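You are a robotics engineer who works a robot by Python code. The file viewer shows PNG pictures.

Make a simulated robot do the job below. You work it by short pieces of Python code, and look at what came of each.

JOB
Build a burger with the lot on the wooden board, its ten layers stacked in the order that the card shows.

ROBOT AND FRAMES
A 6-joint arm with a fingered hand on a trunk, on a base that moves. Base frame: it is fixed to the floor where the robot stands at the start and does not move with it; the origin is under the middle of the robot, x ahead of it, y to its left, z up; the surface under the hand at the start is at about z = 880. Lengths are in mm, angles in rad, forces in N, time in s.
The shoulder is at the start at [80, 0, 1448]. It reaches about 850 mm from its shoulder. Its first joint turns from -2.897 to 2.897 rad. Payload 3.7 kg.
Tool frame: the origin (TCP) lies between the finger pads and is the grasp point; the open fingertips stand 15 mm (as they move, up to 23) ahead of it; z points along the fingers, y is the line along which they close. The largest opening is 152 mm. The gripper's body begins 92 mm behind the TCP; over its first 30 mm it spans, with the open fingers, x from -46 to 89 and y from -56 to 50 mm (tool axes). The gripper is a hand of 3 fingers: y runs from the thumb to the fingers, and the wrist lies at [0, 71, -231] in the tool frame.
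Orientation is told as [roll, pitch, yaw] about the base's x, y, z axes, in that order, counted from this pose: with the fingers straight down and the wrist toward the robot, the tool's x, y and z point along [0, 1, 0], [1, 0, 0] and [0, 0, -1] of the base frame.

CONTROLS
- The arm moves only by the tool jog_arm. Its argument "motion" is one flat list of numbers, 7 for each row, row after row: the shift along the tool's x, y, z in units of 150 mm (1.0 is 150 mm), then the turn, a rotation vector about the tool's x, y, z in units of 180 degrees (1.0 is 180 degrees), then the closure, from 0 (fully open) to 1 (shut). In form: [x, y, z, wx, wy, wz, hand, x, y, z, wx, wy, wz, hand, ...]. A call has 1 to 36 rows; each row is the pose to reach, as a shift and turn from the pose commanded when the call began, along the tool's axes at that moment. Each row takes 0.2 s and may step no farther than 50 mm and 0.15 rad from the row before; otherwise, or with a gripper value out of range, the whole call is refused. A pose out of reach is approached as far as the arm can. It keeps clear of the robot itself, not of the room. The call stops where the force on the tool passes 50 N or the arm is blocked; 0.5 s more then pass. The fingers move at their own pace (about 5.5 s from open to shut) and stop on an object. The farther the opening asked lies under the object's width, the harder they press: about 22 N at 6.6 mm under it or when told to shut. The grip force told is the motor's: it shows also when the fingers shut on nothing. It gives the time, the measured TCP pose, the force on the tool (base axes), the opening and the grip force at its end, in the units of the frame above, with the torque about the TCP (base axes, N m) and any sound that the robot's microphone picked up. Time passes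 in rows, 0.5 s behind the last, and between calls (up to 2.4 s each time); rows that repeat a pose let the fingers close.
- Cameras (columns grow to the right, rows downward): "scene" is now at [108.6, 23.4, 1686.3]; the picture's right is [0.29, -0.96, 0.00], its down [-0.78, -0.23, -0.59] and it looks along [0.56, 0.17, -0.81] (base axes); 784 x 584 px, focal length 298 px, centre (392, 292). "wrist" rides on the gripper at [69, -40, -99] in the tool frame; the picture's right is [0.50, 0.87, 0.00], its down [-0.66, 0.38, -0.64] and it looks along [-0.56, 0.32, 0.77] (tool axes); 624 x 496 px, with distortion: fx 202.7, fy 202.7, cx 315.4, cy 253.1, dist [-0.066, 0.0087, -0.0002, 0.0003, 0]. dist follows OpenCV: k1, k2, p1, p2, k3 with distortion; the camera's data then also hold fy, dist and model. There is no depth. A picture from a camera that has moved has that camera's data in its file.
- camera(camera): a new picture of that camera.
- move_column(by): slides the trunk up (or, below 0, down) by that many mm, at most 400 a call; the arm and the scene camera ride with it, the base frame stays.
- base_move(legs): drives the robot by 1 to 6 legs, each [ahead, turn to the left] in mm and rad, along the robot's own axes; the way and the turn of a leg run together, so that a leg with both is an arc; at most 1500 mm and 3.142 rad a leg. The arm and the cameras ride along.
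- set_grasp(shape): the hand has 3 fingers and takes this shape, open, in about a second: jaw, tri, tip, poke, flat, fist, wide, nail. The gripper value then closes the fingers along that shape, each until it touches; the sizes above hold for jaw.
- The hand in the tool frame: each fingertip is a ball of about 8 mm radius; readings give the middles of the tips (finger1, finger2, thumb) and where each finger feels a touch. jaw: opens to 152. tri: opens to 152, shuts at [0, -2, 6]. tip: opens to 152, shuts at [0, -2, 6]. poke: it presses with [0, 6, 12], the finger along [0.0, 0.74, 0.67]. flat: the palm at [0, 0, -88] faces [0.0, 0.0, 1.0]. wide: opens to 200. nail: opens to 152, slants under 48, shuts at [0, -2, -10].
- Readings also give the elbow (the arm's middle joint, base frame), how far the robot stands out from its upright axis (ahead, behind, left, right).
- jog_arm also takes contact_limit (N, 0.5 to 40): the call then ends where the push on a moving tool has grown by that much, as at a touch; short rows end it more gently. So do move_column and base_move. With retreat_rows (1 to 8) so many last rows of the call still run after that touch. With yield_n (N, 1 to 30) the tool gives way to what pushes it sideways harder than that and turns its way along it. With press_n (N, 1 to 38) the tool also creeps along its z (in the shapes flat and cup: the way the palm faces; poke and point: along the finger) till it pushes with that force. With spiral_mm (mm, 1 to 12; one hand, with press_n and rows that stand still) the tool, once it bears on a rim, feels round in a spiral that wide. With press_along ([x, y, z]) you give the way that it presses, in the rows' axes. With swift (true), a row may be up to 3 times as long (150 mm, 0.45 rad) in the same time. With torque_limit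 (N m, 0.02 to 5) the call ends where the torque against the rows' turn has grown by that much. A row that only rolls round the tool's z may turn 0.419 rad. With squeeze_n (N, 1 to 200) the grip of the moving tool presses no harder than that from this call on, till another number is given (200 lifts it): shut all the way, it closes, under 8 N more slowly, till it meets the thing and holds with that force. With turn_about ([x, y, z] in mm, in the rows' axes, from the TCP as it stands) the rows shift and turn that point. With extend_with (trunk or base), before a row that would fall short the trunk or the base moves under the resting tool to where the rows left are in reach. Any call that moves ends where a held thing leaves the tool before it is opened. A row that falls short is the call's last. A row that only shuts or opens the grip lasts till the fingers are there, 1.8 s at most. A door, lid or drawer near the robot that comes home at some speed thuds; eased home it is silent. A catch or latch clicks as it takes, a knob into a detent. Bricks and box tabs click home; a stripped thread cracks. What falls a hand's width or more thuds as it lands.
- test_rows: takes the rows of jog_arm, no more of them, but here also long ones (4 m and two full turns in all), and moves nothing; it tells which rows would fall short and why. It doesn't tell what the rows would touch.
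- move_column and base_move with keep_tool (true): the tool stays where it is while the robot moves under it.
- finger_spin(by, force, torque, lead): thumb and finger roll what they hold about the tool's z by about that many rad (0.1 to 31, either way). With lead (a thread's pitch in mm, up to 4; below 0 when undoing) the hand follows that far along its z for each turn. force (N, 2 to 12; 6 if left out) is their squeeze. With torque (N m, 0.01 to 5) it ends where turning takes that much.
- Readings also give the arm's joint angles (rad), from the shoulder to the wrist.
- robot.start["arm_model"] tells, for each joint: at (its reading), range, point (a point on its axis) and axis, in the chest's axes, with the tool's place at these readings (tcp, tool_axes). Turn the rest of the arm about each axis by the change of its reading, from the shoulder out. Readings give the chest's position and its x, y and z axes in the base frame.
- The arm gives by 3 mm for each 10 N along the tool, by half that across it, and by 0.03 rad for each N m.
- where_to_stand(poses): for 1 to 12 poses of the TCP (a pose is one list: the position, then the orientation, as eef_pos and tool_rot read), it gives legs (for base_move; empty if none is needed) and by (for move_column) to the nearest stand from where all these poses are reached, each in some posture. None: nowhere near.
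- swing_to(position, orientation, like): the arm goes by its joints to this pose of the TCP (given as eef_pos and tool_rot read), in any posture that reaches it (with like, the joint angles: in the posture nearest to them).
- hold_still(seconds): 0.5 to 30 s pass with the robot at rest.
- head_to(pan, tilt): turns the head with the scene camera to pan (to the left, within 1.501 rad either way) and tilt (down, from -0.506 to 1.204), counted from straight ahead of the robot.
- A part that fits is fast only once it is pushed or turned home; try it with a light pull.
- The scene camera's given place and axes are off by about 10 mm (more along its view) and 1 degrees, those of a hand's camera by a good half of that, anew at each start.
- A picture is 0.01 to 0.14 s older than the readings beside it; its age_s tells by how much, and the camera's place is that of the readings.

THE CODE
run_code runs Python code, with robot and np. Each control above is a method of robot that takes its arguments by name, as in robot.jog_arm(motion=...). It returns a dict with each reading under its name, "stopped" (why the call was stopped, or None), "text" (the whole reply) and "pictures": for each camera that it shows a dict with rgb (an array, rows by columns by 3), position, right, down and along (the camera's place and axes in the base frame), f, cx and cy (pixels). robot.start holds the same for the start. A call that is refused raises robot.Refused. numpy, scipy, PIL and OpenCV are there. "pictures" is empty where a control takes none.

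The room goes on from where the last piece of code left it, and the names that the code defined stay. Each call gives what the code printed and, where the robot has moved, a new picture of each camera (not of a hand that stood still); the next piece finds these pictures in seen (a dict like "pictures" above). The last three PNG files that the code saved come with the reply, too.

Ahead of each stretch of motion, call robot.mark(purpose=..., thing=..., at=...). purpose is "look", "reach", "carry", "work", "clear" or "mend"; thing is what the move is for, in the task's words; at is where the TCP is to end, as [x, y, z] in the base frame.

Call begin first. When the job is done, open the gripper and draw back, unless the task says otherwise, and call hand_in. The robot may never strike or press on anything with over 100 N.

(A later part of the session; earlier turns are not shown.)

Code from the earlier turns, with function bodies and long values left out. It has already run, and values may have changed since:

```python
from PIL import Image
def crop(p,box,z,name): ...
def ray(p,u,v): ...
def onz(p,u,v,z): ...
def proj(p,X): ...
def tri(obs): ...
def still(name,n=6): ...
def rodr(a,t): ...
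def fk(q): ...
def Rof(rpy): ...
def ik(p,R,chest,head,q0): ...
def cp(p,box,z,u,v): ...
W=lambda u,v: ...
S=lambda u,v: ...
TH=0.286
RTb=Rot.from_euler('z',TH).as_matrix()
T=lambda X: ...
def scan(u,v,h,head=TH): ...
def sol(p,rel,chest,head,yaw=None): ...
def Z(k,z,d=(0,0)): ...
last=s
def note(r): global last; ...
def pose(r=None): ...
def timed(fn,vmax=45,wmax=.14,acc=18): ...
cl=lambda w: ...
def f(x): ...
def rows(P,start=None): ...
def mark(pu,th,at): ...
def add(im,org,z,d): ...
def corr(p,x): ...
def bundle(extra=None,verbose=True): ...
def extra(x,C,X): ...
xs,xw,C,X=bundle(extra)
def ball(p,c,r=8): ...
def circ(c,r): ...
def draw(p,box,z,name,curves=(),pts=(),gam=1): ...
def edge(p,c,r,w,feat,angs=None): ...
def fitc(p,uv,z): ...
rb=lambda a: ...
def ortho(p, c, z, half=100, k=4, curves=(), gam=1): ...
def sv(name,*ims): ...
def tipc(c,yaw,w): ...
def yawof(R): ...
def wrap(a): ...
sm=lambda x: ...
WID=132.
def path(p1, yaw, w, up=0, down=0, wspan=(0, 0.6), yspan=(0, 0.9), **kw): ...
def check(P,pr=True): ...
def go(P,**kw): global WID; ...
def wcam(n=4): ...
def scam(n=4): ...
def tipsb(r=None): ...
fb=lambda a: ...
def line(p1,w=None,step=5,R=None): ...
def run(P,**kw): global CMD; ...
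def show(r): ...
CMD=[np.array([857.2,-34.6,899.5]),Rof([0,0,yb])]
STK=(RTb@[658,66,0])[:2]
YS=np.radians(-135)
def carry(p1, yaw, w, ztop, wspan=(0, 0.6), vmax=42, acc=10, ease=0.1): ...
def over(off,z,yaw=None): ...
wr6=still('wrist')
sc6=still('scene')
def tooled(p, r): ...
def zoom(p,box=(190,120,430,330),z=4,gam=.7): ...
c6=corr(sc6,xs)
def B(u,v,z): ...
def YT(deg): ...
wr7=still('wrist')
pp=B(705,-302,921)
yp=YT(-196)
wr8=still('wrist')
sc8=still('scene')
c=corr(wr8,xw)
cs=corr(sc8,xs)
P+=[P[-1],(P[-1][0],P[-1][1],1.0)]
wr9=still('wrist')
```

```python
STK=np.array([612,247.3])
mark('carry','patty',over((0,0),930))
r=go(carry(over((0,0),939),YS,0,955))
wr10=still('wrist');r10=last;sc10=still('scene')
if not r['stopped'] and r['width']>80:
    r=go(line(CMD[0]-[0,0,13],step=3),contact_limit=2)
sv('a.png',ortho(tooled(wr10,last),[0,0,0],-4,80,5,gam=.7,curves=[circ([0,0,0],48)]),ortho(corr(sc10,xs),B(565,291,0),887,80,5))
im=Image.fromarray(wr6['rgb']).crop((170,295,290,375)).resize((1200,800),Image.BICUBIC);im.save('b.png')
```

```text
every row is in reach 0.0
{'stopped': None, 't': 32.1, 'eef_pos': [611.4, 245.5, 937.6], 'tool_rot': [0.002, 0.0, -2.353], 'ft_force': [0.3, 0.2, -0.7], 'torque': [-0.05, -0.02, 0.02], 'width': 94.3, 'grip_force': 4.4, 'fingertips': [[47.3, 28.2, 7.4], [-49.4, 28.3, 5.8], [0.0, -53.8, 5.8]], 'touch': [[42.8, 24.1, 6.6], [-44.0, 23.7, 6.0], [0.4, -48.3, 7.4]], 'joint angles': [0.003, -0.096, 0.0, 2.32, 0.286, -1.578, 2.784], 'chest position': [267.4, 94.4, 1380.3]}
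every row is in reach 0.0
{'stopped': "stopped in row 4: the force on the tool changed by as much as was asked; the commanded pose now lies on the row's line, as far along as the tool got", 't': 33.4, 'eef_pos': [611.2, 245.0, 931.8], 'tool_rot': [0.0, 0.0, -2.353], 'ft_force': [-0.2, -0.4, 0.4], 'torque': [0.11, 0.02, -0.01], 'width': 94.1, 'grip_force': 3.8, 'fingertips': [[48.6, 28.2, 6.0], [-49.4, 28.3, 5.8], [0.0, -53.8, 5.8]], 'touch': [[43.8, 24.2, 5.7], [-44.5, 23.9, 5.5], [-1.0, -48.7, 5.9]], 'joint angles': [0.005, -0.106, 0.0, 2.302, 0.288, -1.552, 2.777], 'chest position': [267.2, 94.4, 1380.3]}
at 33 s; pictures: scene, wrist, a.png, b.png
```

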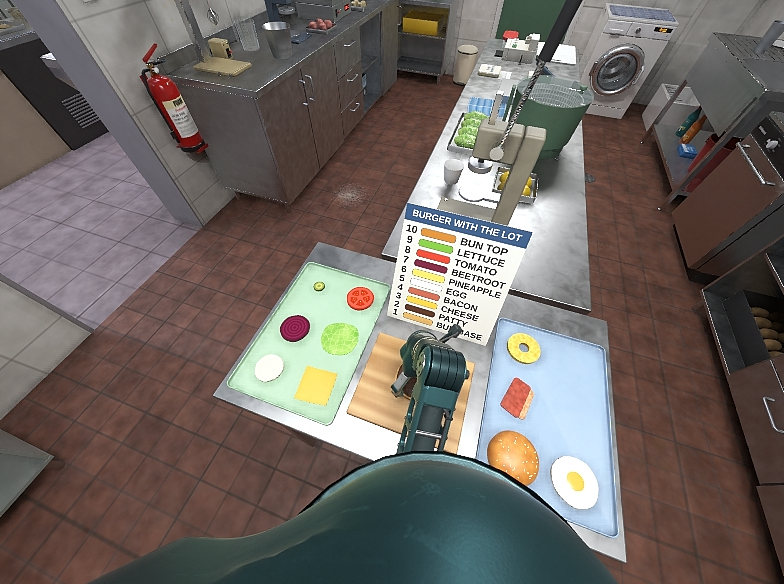

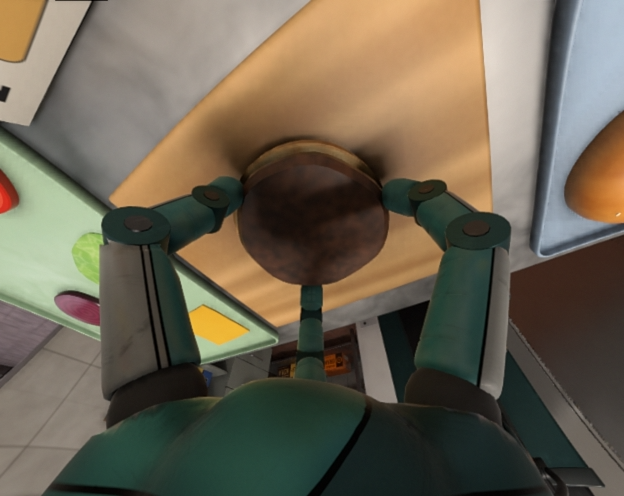

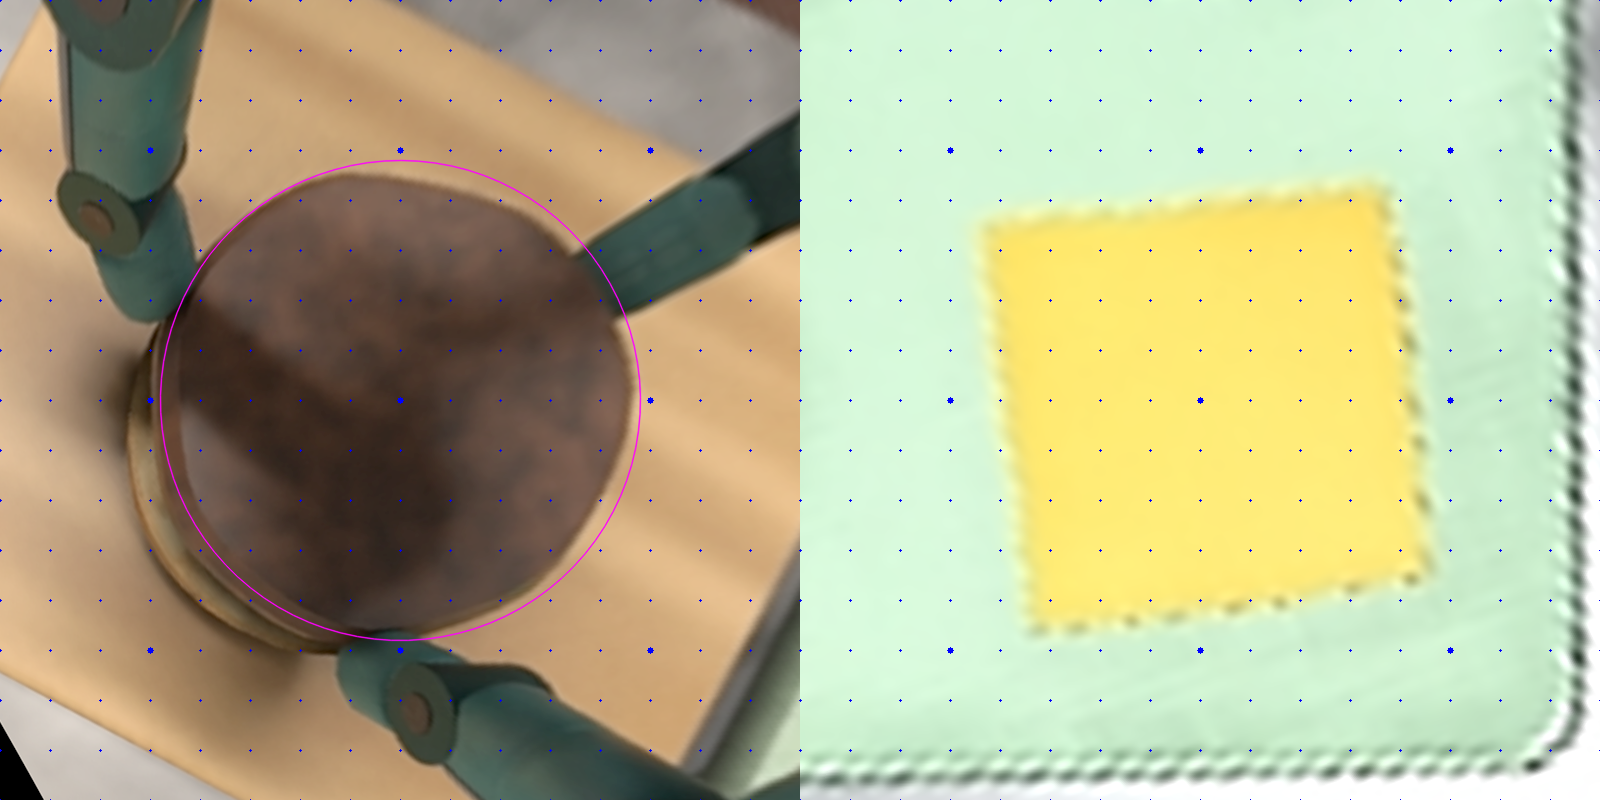

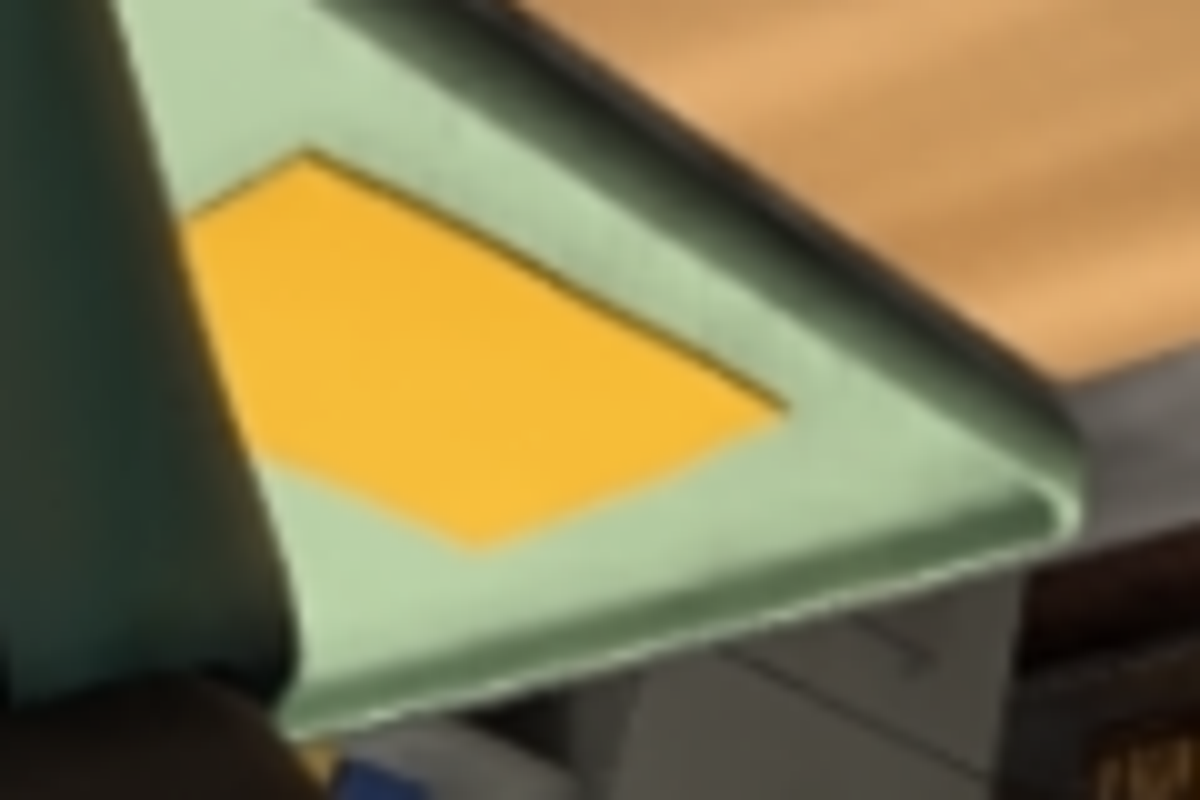

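```python
def release_and(thing,w,nxt,p1,yaw,w2,ztop,pend=None,**kw):
    global WID
    mark('clear',thing,CMD[0])
    go([(CMD[0],CMD[1],cl(w))]);a=still('wrist');ra=last
    mark('reach',nxt,p1 if pend is None else pend)
    go(carry(p1,yaw,w2,ztop,wspan=(.4,.8),ease=.16,**kw));return a,ra
yc=YT(-83);pc=B(563.5,290,912)+Rof([0,0,yc])@[0,3,0]
wr11,r11=release_and('patty',106,'cheese',pc,yc,102,968,pend=np.r_[pc[:2],900])
wr12=still('wrist');r12=last;sc12=still('scene')
c=corr(wr12,xw);cs=corr(sc12,xs)
sv('a.png',ortho(c,pc,887,80,5,curves=[circ(t,8) for t in tipsb()]),ortho(cs,np.r_[STK,0],922,80,5,curves=[circ(np.r_[STK,0],52)]))
```

```text
every row is in reach 0.0
{'stopped': None, 't': 34.5, 'eef_pos': [611.3, 245.0, 931.8], 'tool_rot': [0.0, 0.0, -2.353], 'ft_force': [0.1, -0.7, -0.3], 'mean force': [-0.01, 0.11, 0.38], 'torque': [0.01, -0.01, 0.02], 'width': 104.5, 'grip_force': 0.0, 'fingertips': [[53.4, 29.7, 5.8], [-53.6, 30.7, 6.4], [0.4, -61.3, 5.9]], 'joint angles': [0.005, -0.106, 0.0, 2.302, 0.286, -1.552, 2.777], 'chest position': [267.2, 94.5, 1380.3]}
every row is in reach 0.0
{'stopped': None, 't': 37.7, 'eef_pos': [460.1, 434.2, 913.9], 'tool_rot': [0.0, 0.0, -1.159], 'ft_force': [0.4, 0.6, -0.1], 'torque': [-0.01, 0.01, 0.0], 'width': 102.4, 'grip_force': 0.0, 'fingertips': [[50.2, 29.7, 5.4], [-50.9, 30.2, 6.1], [0.0, -59.2, 6.2]], 'joint angles': [-0.703, 0.028, 0.0, 2.075, 0.548, -1.634, 2.368], 'chest position': [267.2, 94.8, 1380.4]}
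at 38 s; pictures: scene, wrist, a.png
```

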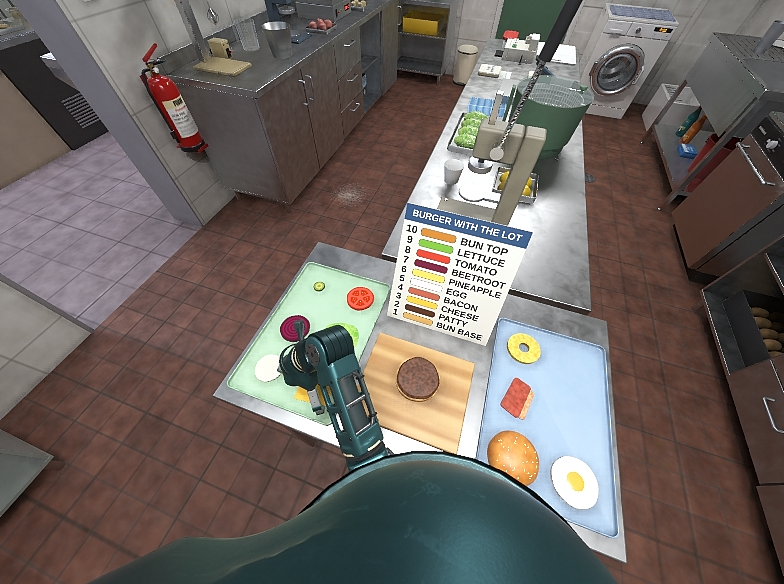

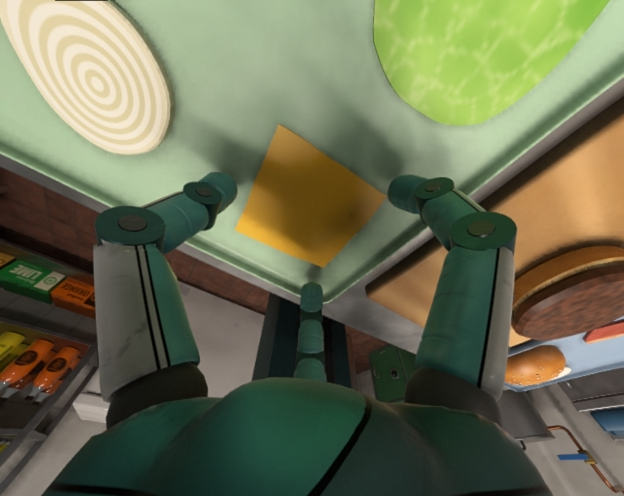

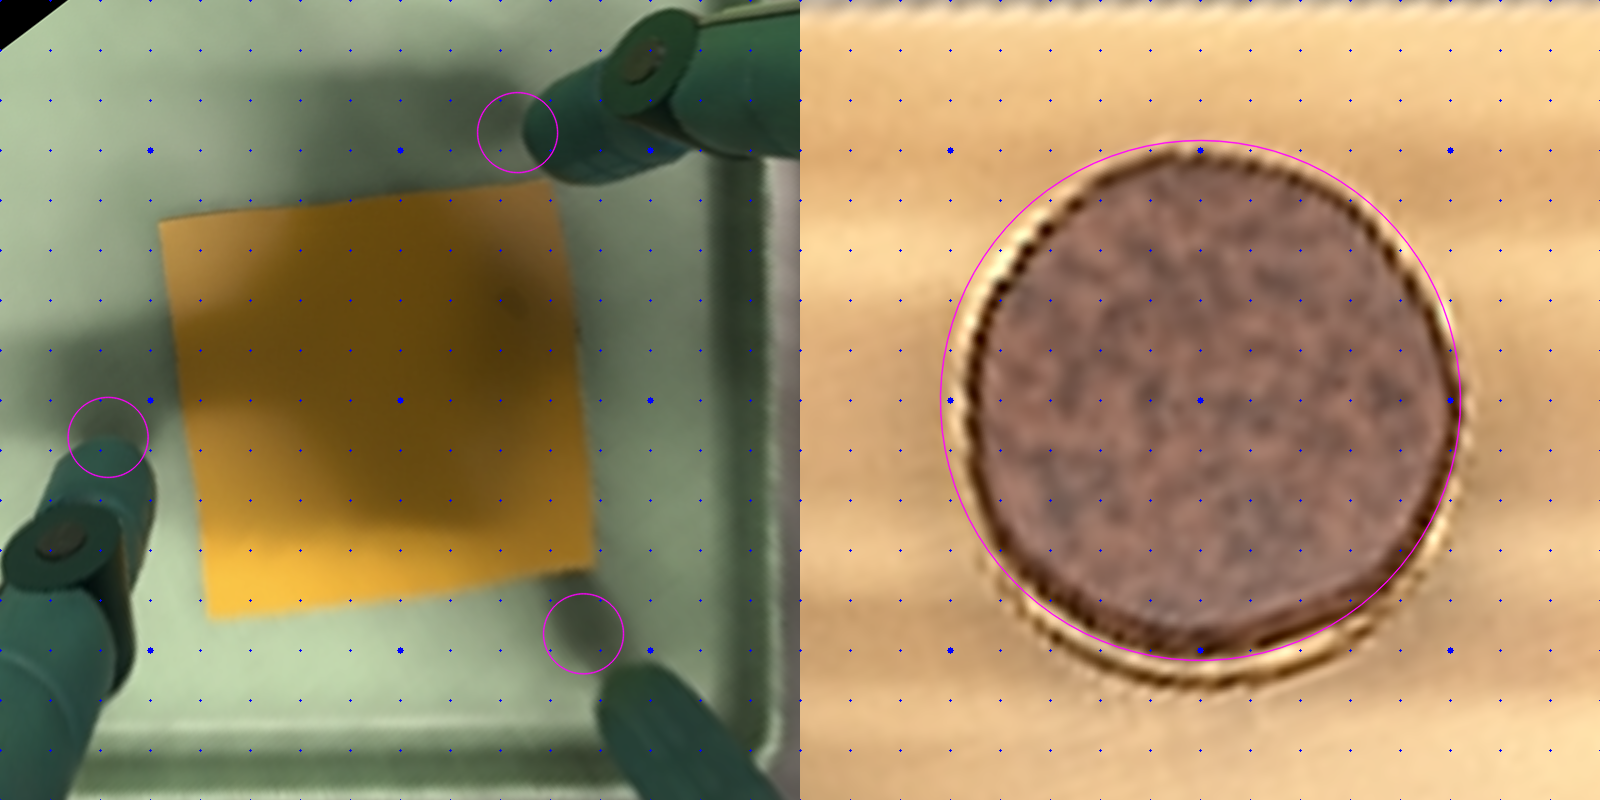

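```python
r=go(line(np.r_[CMD[0][:2],894],step=4),contact_limit=2.5)
r=go([(CMD[0],CMD[1],cl(102)),(CMD[0],CMD[1],cl(76))],squeeze_n=4,press_n=2.5)
wr13=still('wrist');sv('a.png',ortho(tooled(wr13,last),[0,0,0],-12,80,5,gam=.7));sv('b.png',zoom(wr13))
```

```text
every row is in reach 0.0
{'stopped': "stopped in row 5: the force on the tool changed by as much as was asked; the commanded pose now lies on the row's line, as far along as the tool got", 't': 39.3, 'eef_pos': [460.2, 432.7, 900.1], 'tool_rot': [0.001, -0.001, -1.161], 'ft_force': [-0.9, 0.4, 0.6], 'torque': [-0.05, 0.0, 0.03], 'width': 102.3, 'grip_force': 0.0, 'fingertips': [[52.0, 29.8, 6.2], [-52.4, 30.8, 5.8], [0.0, -59.2, 6.2]], 'touch': [None, [-53.8, 31.3, 15.2], None], 'joint angles': [-0.703, 0.012, 0.0, 2.04, 0.545, -1.592, 2.342], 'chest position': [267.3, 94.7, 1380.3]}
every row is in reach 0.0
{'stopped': None, 't': 41.0, 'eef_pos': [460.3, 432.5, 899.8], 'tool_rot': [0.001, 0.0, -1.161], 'ft_force': [0.1, -0.3, 3.5], 'mean force': [0.03, -0.1, 1.65], 'torque': [-0.06, -0.01, -0.01], 'width': 67.9, 'grip_force': 1.2, 'fingertips': [[35.6, 19.7, 5.9], [-35.1, 21.3, 4.4], [0.2, -42.2, 6.5]], 'touch': [[34.8, 19.7, 15.0], None, None], 'joint angles': [-0.702, 0.012, 0.0, 2.039, 0.546, -1.59, 2.34], 'chest position': [266.9, 94.1, 1380.4]}
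at 41 s; pictures: scene, wrist, a.png, b.png
```

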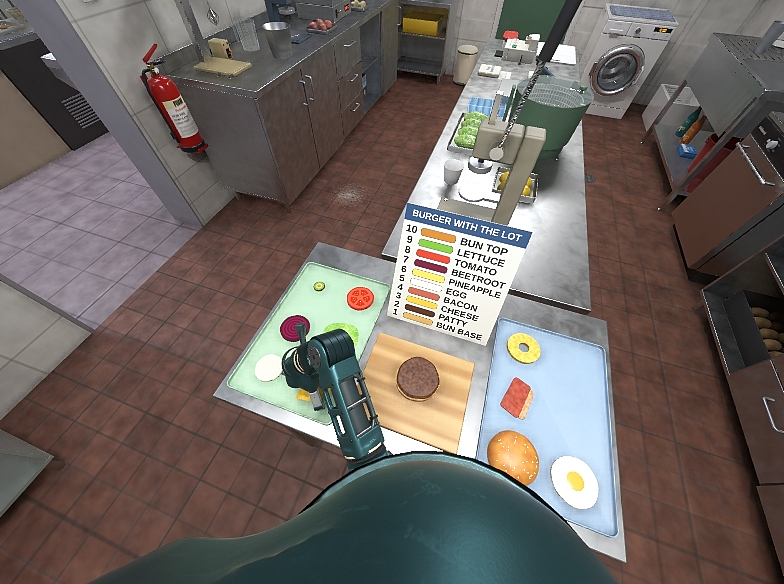

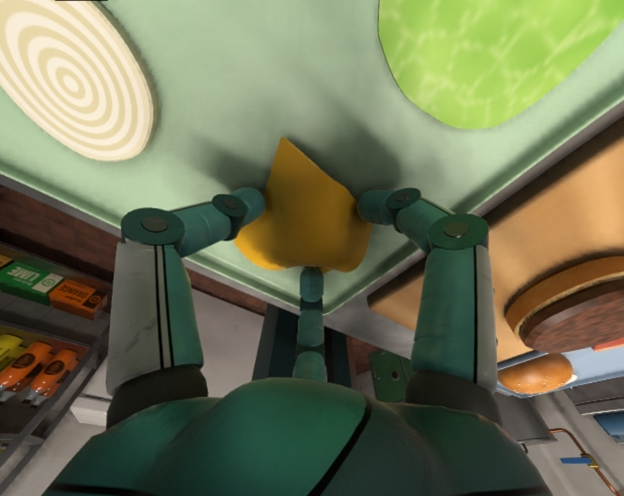

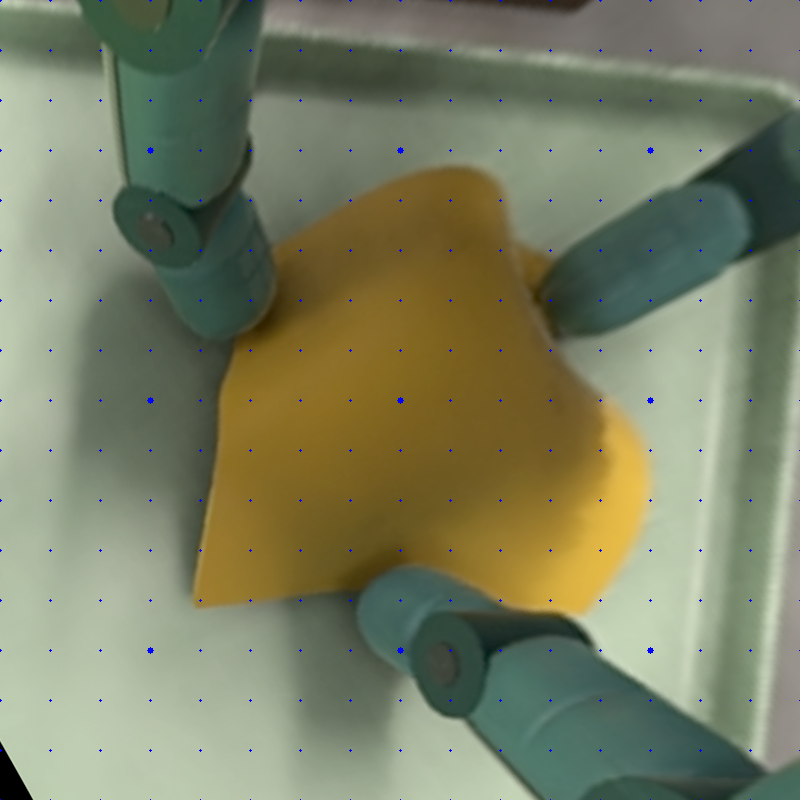

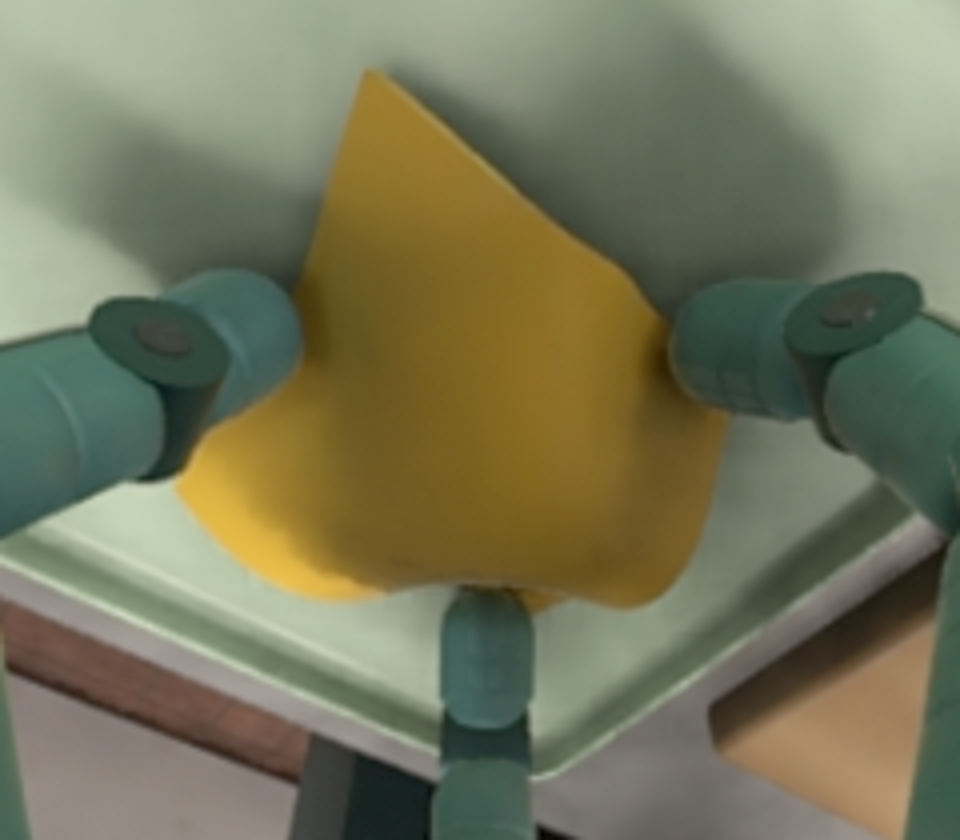

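```python
r=go([(CMD[0],CMD[1],cl(40))],squeeze_n=4)
wr14=still('wrist');sv('b.png',zoom(wr14))
```

```text
every row is in reach 0.0
{'stopped': None, 't': 41.9, 'eef_pos': [459.9, 433.4, 898.6], 'tool_rot': [0.001, 0.0, -1.161], 'ft_force': [-0.8, -0.2, 0.5], 'mean force': [-0.47, -0.66, 2.43], 'torque': [-0.04, -0.01, 0.02], 'width': 58.3, 'grip_force': 3.9, 'fingertips': [[30.3, 17.5, 5.0], [-29.1, 16.9, 4.8], [-0.4, -35.9, 5.1]], 'joint angles': [-0.702, 0.014, 0.0, 2.035, 0.546, -1.588, 2.339], 'chest position': [267.1, 94.5, 1380.3]}
at 42 s; pictures: scene, wrist, b.png
```

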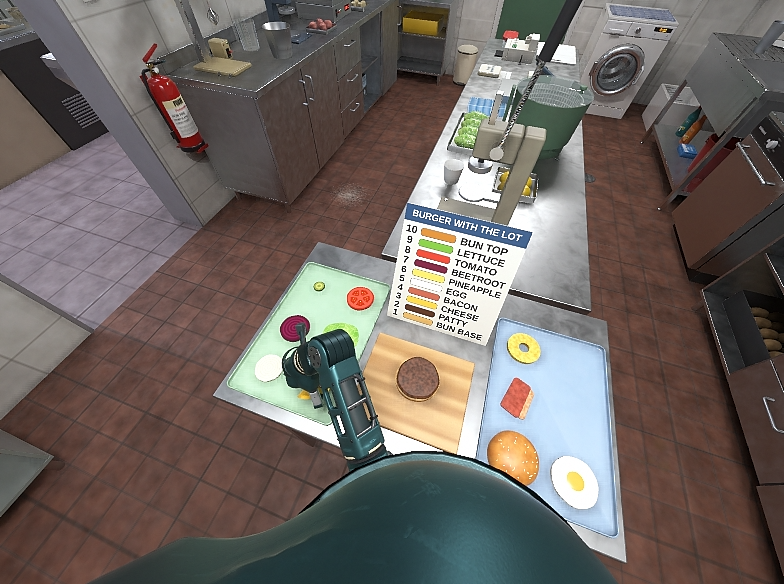

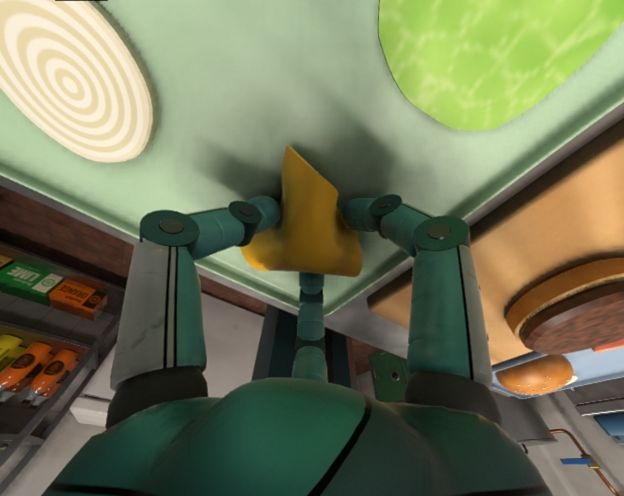

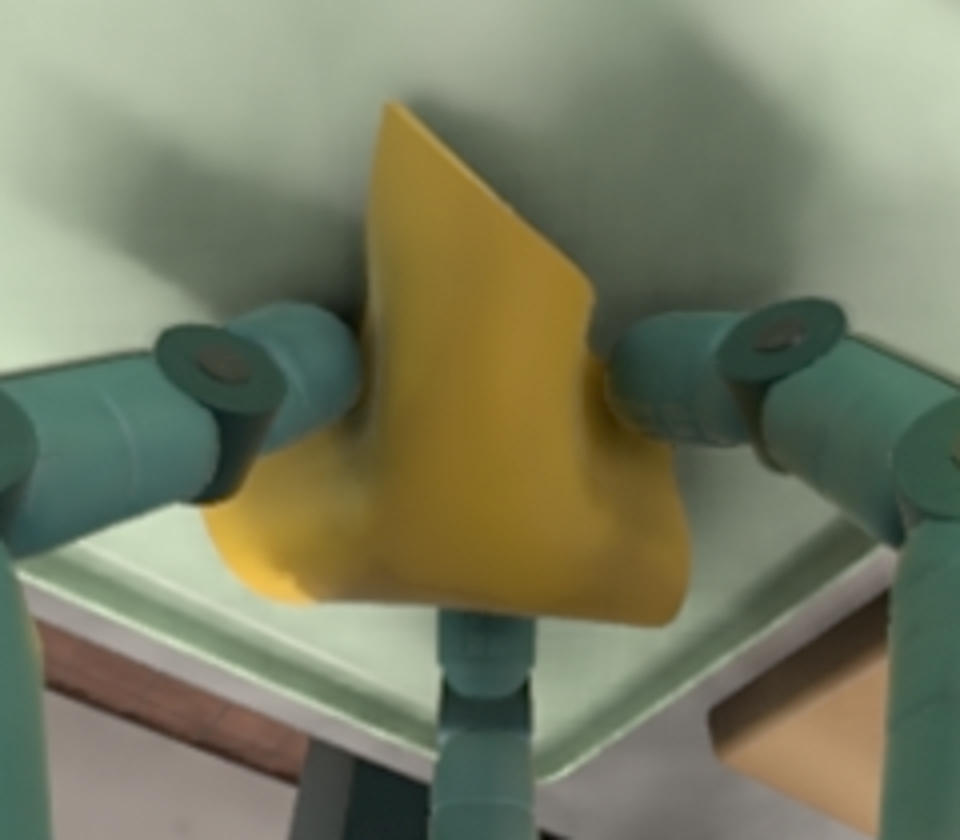

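```python
YC=np.radians(-125)
mark('carry','cheese',over((0,-4),942,YC))
p0=CMD[0].copy()
r=go([(p0+[0,0,d],CMD[1],cl(WID)) for d in(4,12,22,30)])
wr15=still('wrist');sv('b.png',zoom(wr15))
```

```text
every row is in reach 0.0
{'stopped': None, 't': 43.7, 'eef_pos': [460.7, 432.8, 928.6], 'tool_rot': [0.001, 0.002, -1.161], 'ft_force': [-1.0, -0.6, 0.1], 'torque': [-0.03, -0.01, -0.03], 'width': 34.5, 'grip_force': 0.9, 'fingertips': [[21.0, 11.6, 4.4], [-20.9, 11.2, 5.6], [-0.5, -25.0, 5.6]], 'joint angles': [-0.702, 0.045, 0.0, 2.119, 0.552, -1.684, 2.4], 'chest position': [267.2, 94.5, 1380.3]}
at 44 s; pictures: scene, wrist, b.png
```

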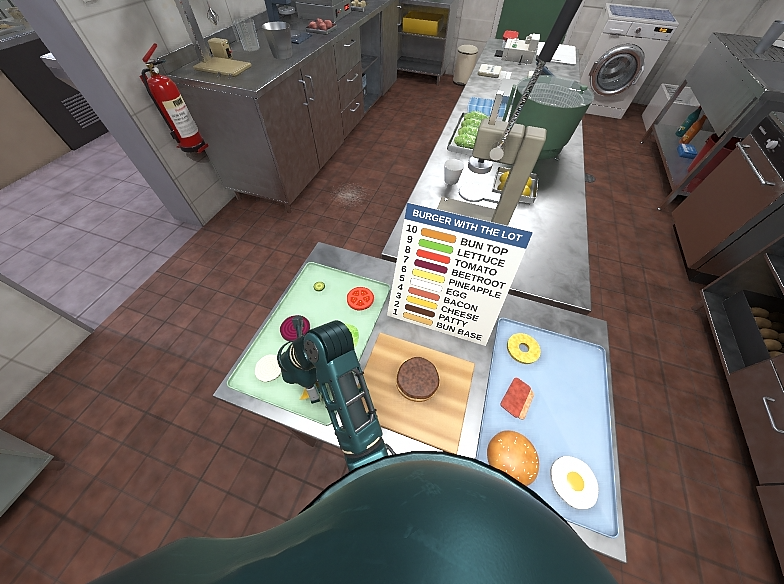

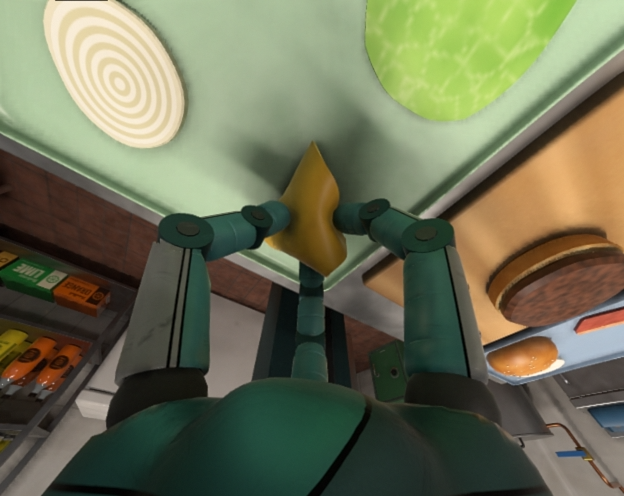

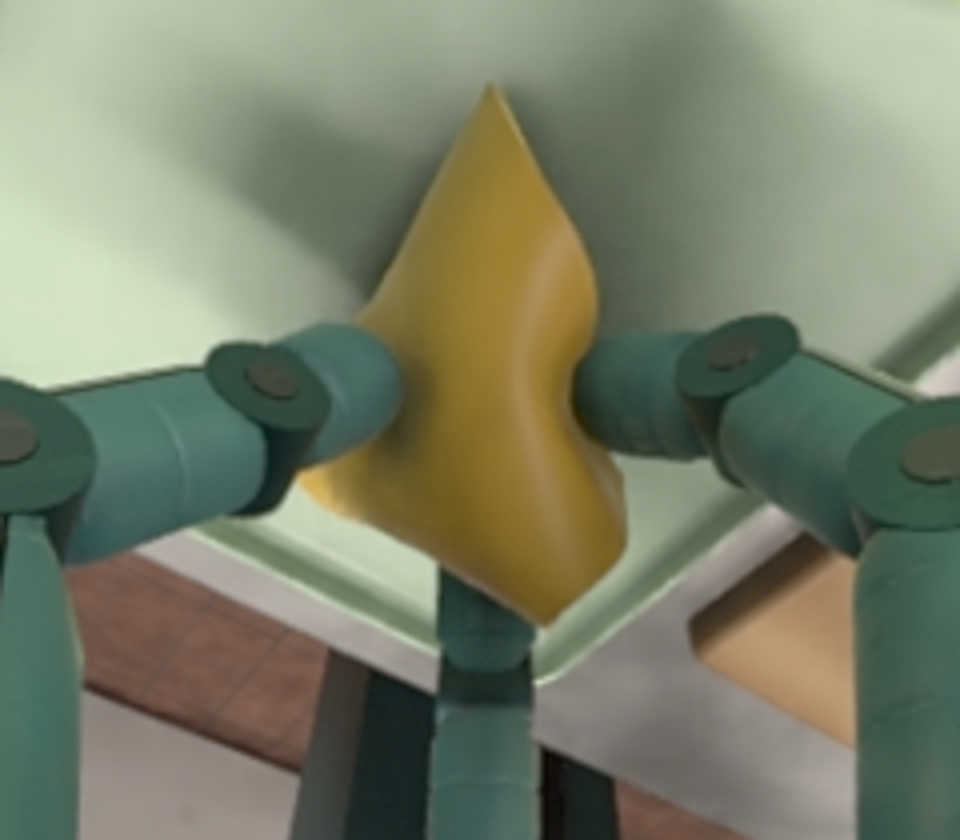

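```python
sc15=scam(8);c=corr(wr15,xw)
tp=tipsb()
draw(sc15,(275,355,345,425),14,'a.png',[ball(sc15,t) for t in tp],gam=.7)
curves=[]
for uv in[(312.5,141),(265,238),(326,276),(346,242)]:
    print(uv,[ (pose()[1].T@(onz(c,*uv,z)-pose()[0])).round() for z in (886,900,915,930,945)])
sv('b.png',zoom(wr15,(230,110,400,300),6,.9))
```

```text
(312.5, 141) [array([ 41., -23.,  43.]), array([ 44., -24.,  29.]), array([ 46., -25.,  14.]), array([ 49., -26.,  -1.]), array([ 52., -28., -16.])]
(265, 238) [array([-46., -19.,  43.]), array([-35., -21.,  29.]), array([-23., -23.,  14.]), array([-11., -24.,  -1.]), array([  1., -26., -16.])]
(326, 276) [array([-59.,  52.,  42.]), array([-47.,  44.,  28.]), array([-33.,  34.,  13.]), array([-20.,  25.,  -1.]), array([ -7.,  16., -16.])]
(346, 242) [array([-13.,  43.,  43.]), array([-5., 36., 29.]), array([ 3., 27., 14.]), array([12., 19., -1.]), array([ 20.,  11., -16.])]
at 44 s; pictures: a.png, b.png
```

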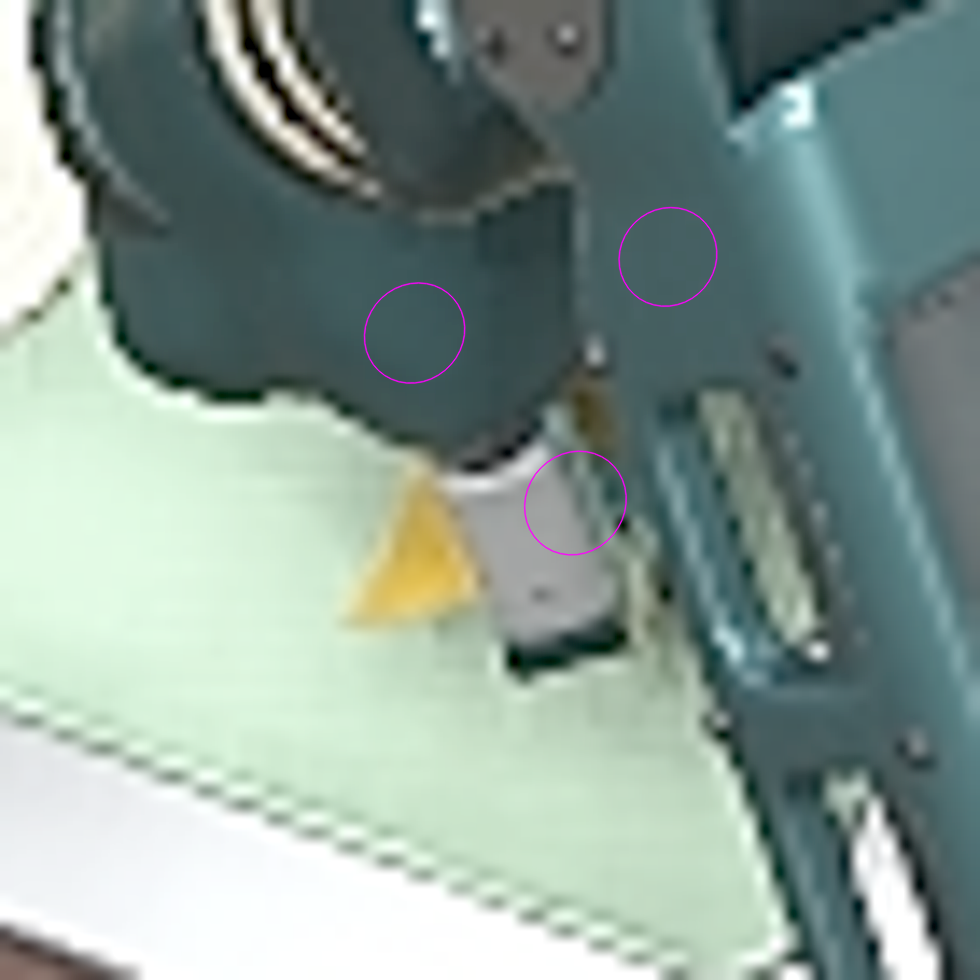

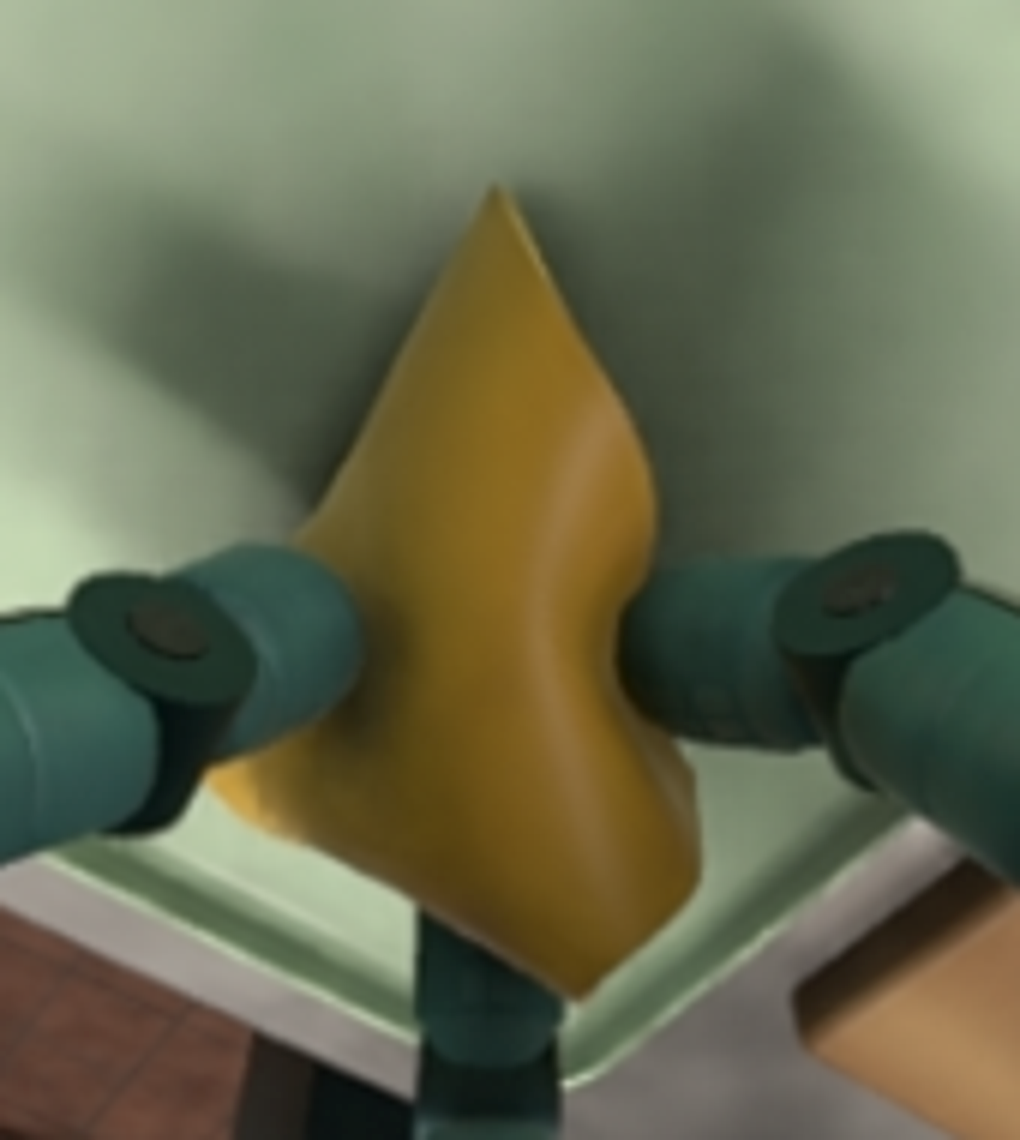

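```python
P=carry(over((0,-3),960,YC),YC,WID,982,vmax=36,acc=9,ease=.06)
r=go(P)
wr16=still('wrist');c=corr(wr16,xw)
draw(c,(190,110,430,330),5,'b.png',[circ(np.r_[STK,927],46)],gam=.7)
```

```text
every row is in reach 0.0
{'stopped': 'stopped in row 4: the held thing left the tool; the commanded pose is now the measured one', 't': 44.9, 'eef_pos': [489.6, 411.5, 977.6], 'tool_rot': [0.004, 0.007, -1.295], 'ft_force': [-0.9, 0.0, 0.8], 'torque': [0.03, 0.02, 0.01], 'width': 40.2, 'grip_force': 0.1, 'fingertips': [[23.9, 13.9, 5.1], [-23.5, 13.7, 5.8], [0.0, -28.0, 6.3]], 'joint angles': [-0.593, 0.098, 0.0, 2.269, 0.56, -1.84, 2.525], 'chest position': [267.7, 94.0, 1380.3]}
at 45 s; pictures: scene, wrist, b.png
```

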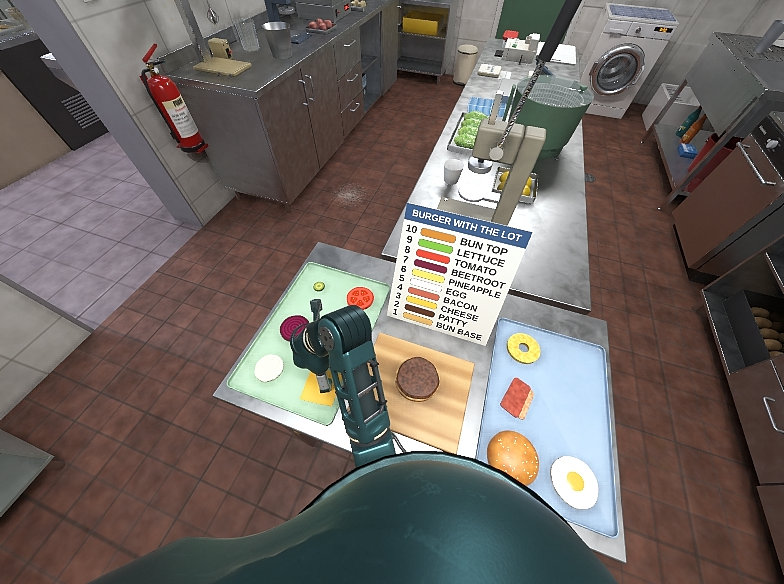

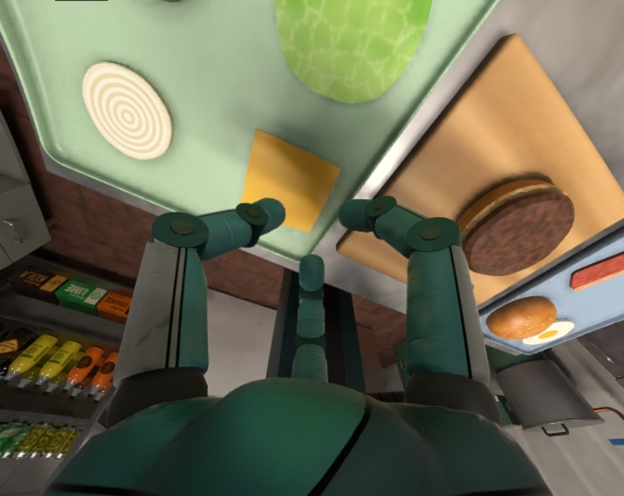

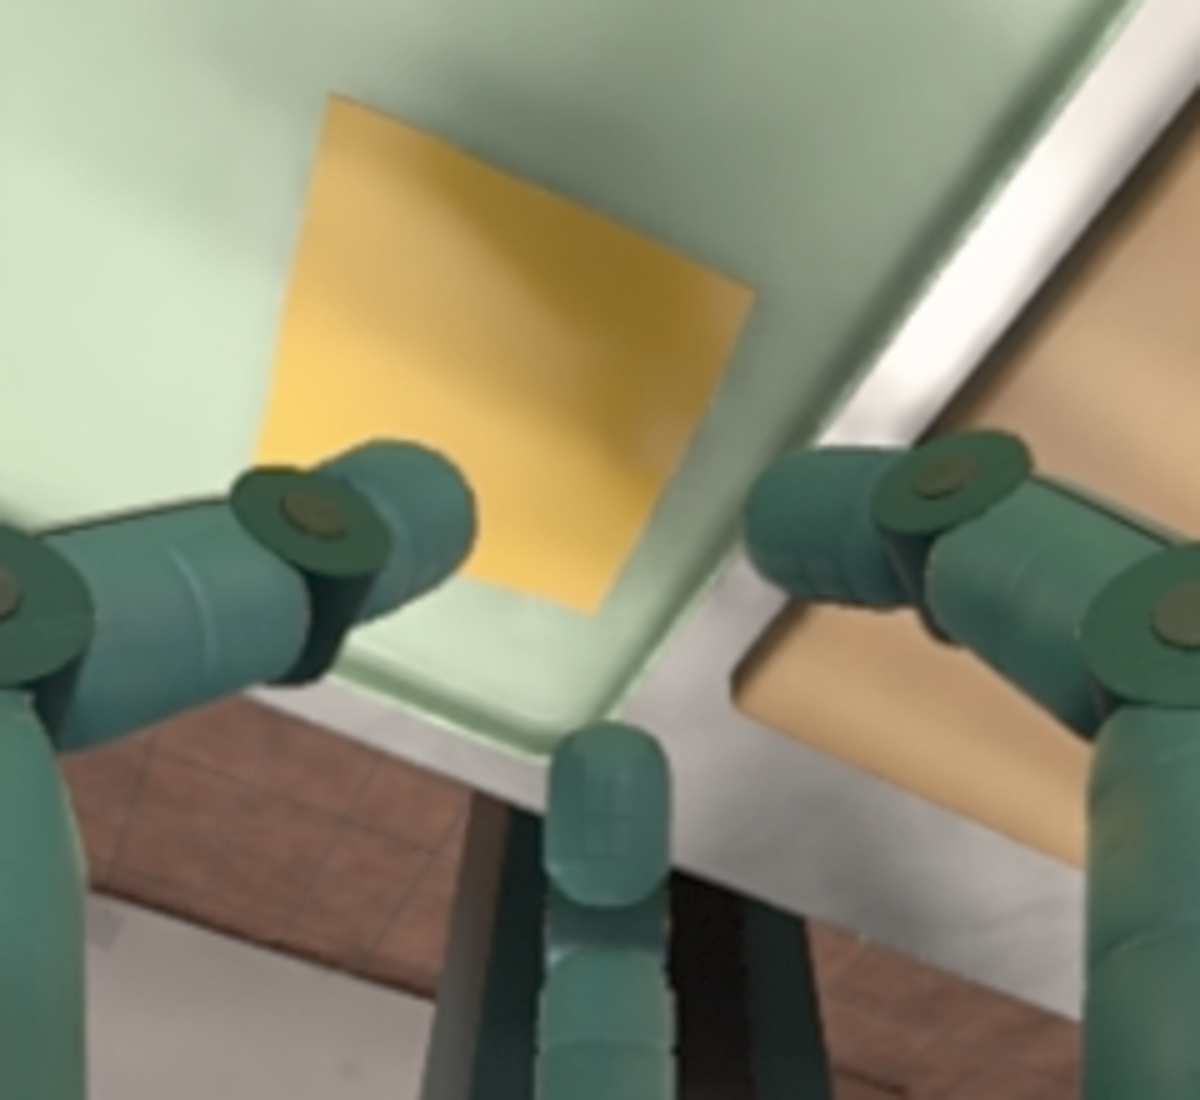

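```python
Q=np.array([T(onz(c,190+u/5-.5,110+v/5-.5,886)) for u,v in[(331,93),(757,291),(597,614)]]);print(Q,(Q[0]+Q[2])/2,np.degrees(np.arctan2(*(Q[1]-Q[0])[1::-1])),np.degrees(np.arctan2(*(Q[1]-Q[2])[1::-1])))
sv('a.png',ortho(c,B(560,280,0),886,80,5),ortho(scam(),B(560,280,0),886,80,5))
```

```text
[[603.54  323.032 886.   ]
 [612.011 243.531 886.   ]
 [534.218 233.887 886.   ]] [568.879 278.459 886.   ] -83.91774325169789 7.06724191717003
at 45 s; pictures: a.png
```

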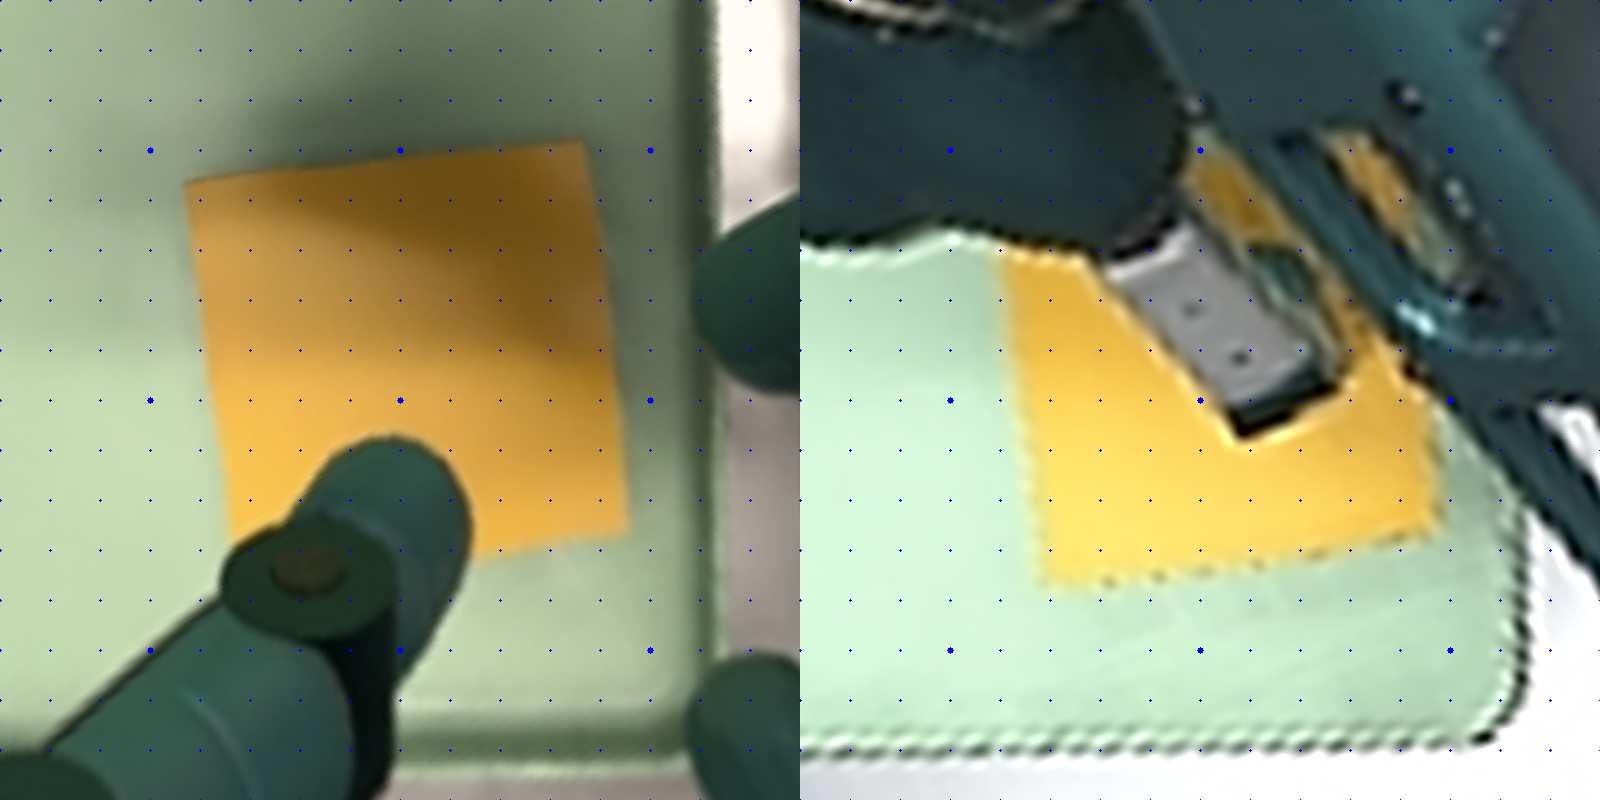

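```python
CMD=list(pose())
pc=B(568.3,278,908)+Rof([0,0,yc])@[0,3,0]
mark('mend','cheese',np.r_[pc[:2],900])
r=go(path(pc,yc,100,down=35,wspan=(0,.05),yspan=(0,.7),vmax=11,acc=6))
if r['width']>96:
    r=go(line(np.r_[CMD[0][:2],895],step=4),contact_limit=2.5)
    wr17=still('wrist')
    r=go([(CMD[0],CMD[1],cl(70)),(CMD[0],CMD[1],cl(70))],squeeze_n=5,press_n=2.5)
    wr18=still('wrist');sv('b.png',zoom(wr17),zoom(wr18))
```

```text
every row is in reach 0.0
{'stopped': None, 't': 47.2, 'eef_pos': [466.1, 426.4, 906.9], 'tool_rot': [-0.001, 0.0, -1.167], 'ft_force': [0.1, -0.1, -0.4], 'torque': [0.01, 0.02, 0.02], 'width': 99.3, 'grip_force': 0.0, 'fingertips': [[49.9, 29.8, 5.8], [-49.8, 29.2, 5.0], [0.0, -58.4, 5.7]], 'joint angles': [-0.668, 0.012, 0.0, 2.072, 0.56, -1.628, 2.339], 'chest position': [267.3, 94.5, 1380.3]}
every row is in reach 0.0
{'stopped': "stopped in row 4: the force on the tool changed by as much as was asked; the commanded pose now lies on the row's line, as far along as the tool got", 't': 48.5, 'eef_pos': [468.1, 425.5, 899.2], 'tool_rot': [0.001, -0.002, -1.167], 'ft_force': [-0.1, 0.2, 0.2], 'torque': [0.0, -0.06, 0.02], 'width': 99.5, 'grip_force': 0.1, 'fingertips': [[51.1, 29.3, 6.2], [-49.8, 29.2, 5.0], [0.0, -58.4, 5.7]], 'touch': [[53.0, 30.2, 16.0], None, None], 'joint angles': [-0.667, 0.003, 0.0, 2.053, 0.559, -1.607, 2.321], 'chest position': [267.2, 94.6, 1380.3]}
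every row is in reach 0.0
{'stopped': None, 't': 50.3, 'eef_pos': [467.4, 423.8, 899.1], 'tool_rot': [0.001, 0.0, -1.167], 'ft_force': [-0.8, 0.6, 2.7], 'mean force': [0.08, 0.06, 3.56], 'torque': [-0.02, -0.07, 0.01], 'width': 59.3, 'grip_force': 0.7, 'fingertips': [[31.6, 19.3, 6.0], [-31.2, 18.5, 5.7], [0.2, -37.6, 5.3]], 'touch': [[32.1, 19.2, 14.8], None, None], 'joint angles': [-0.667, 0.0, 0.0, 2.053, 0.559, -1.604, 2.321], 'chest position': [267.0, 94.2, 1380.4]}
at 50 s; pictures: scene, wrist, b.png
```

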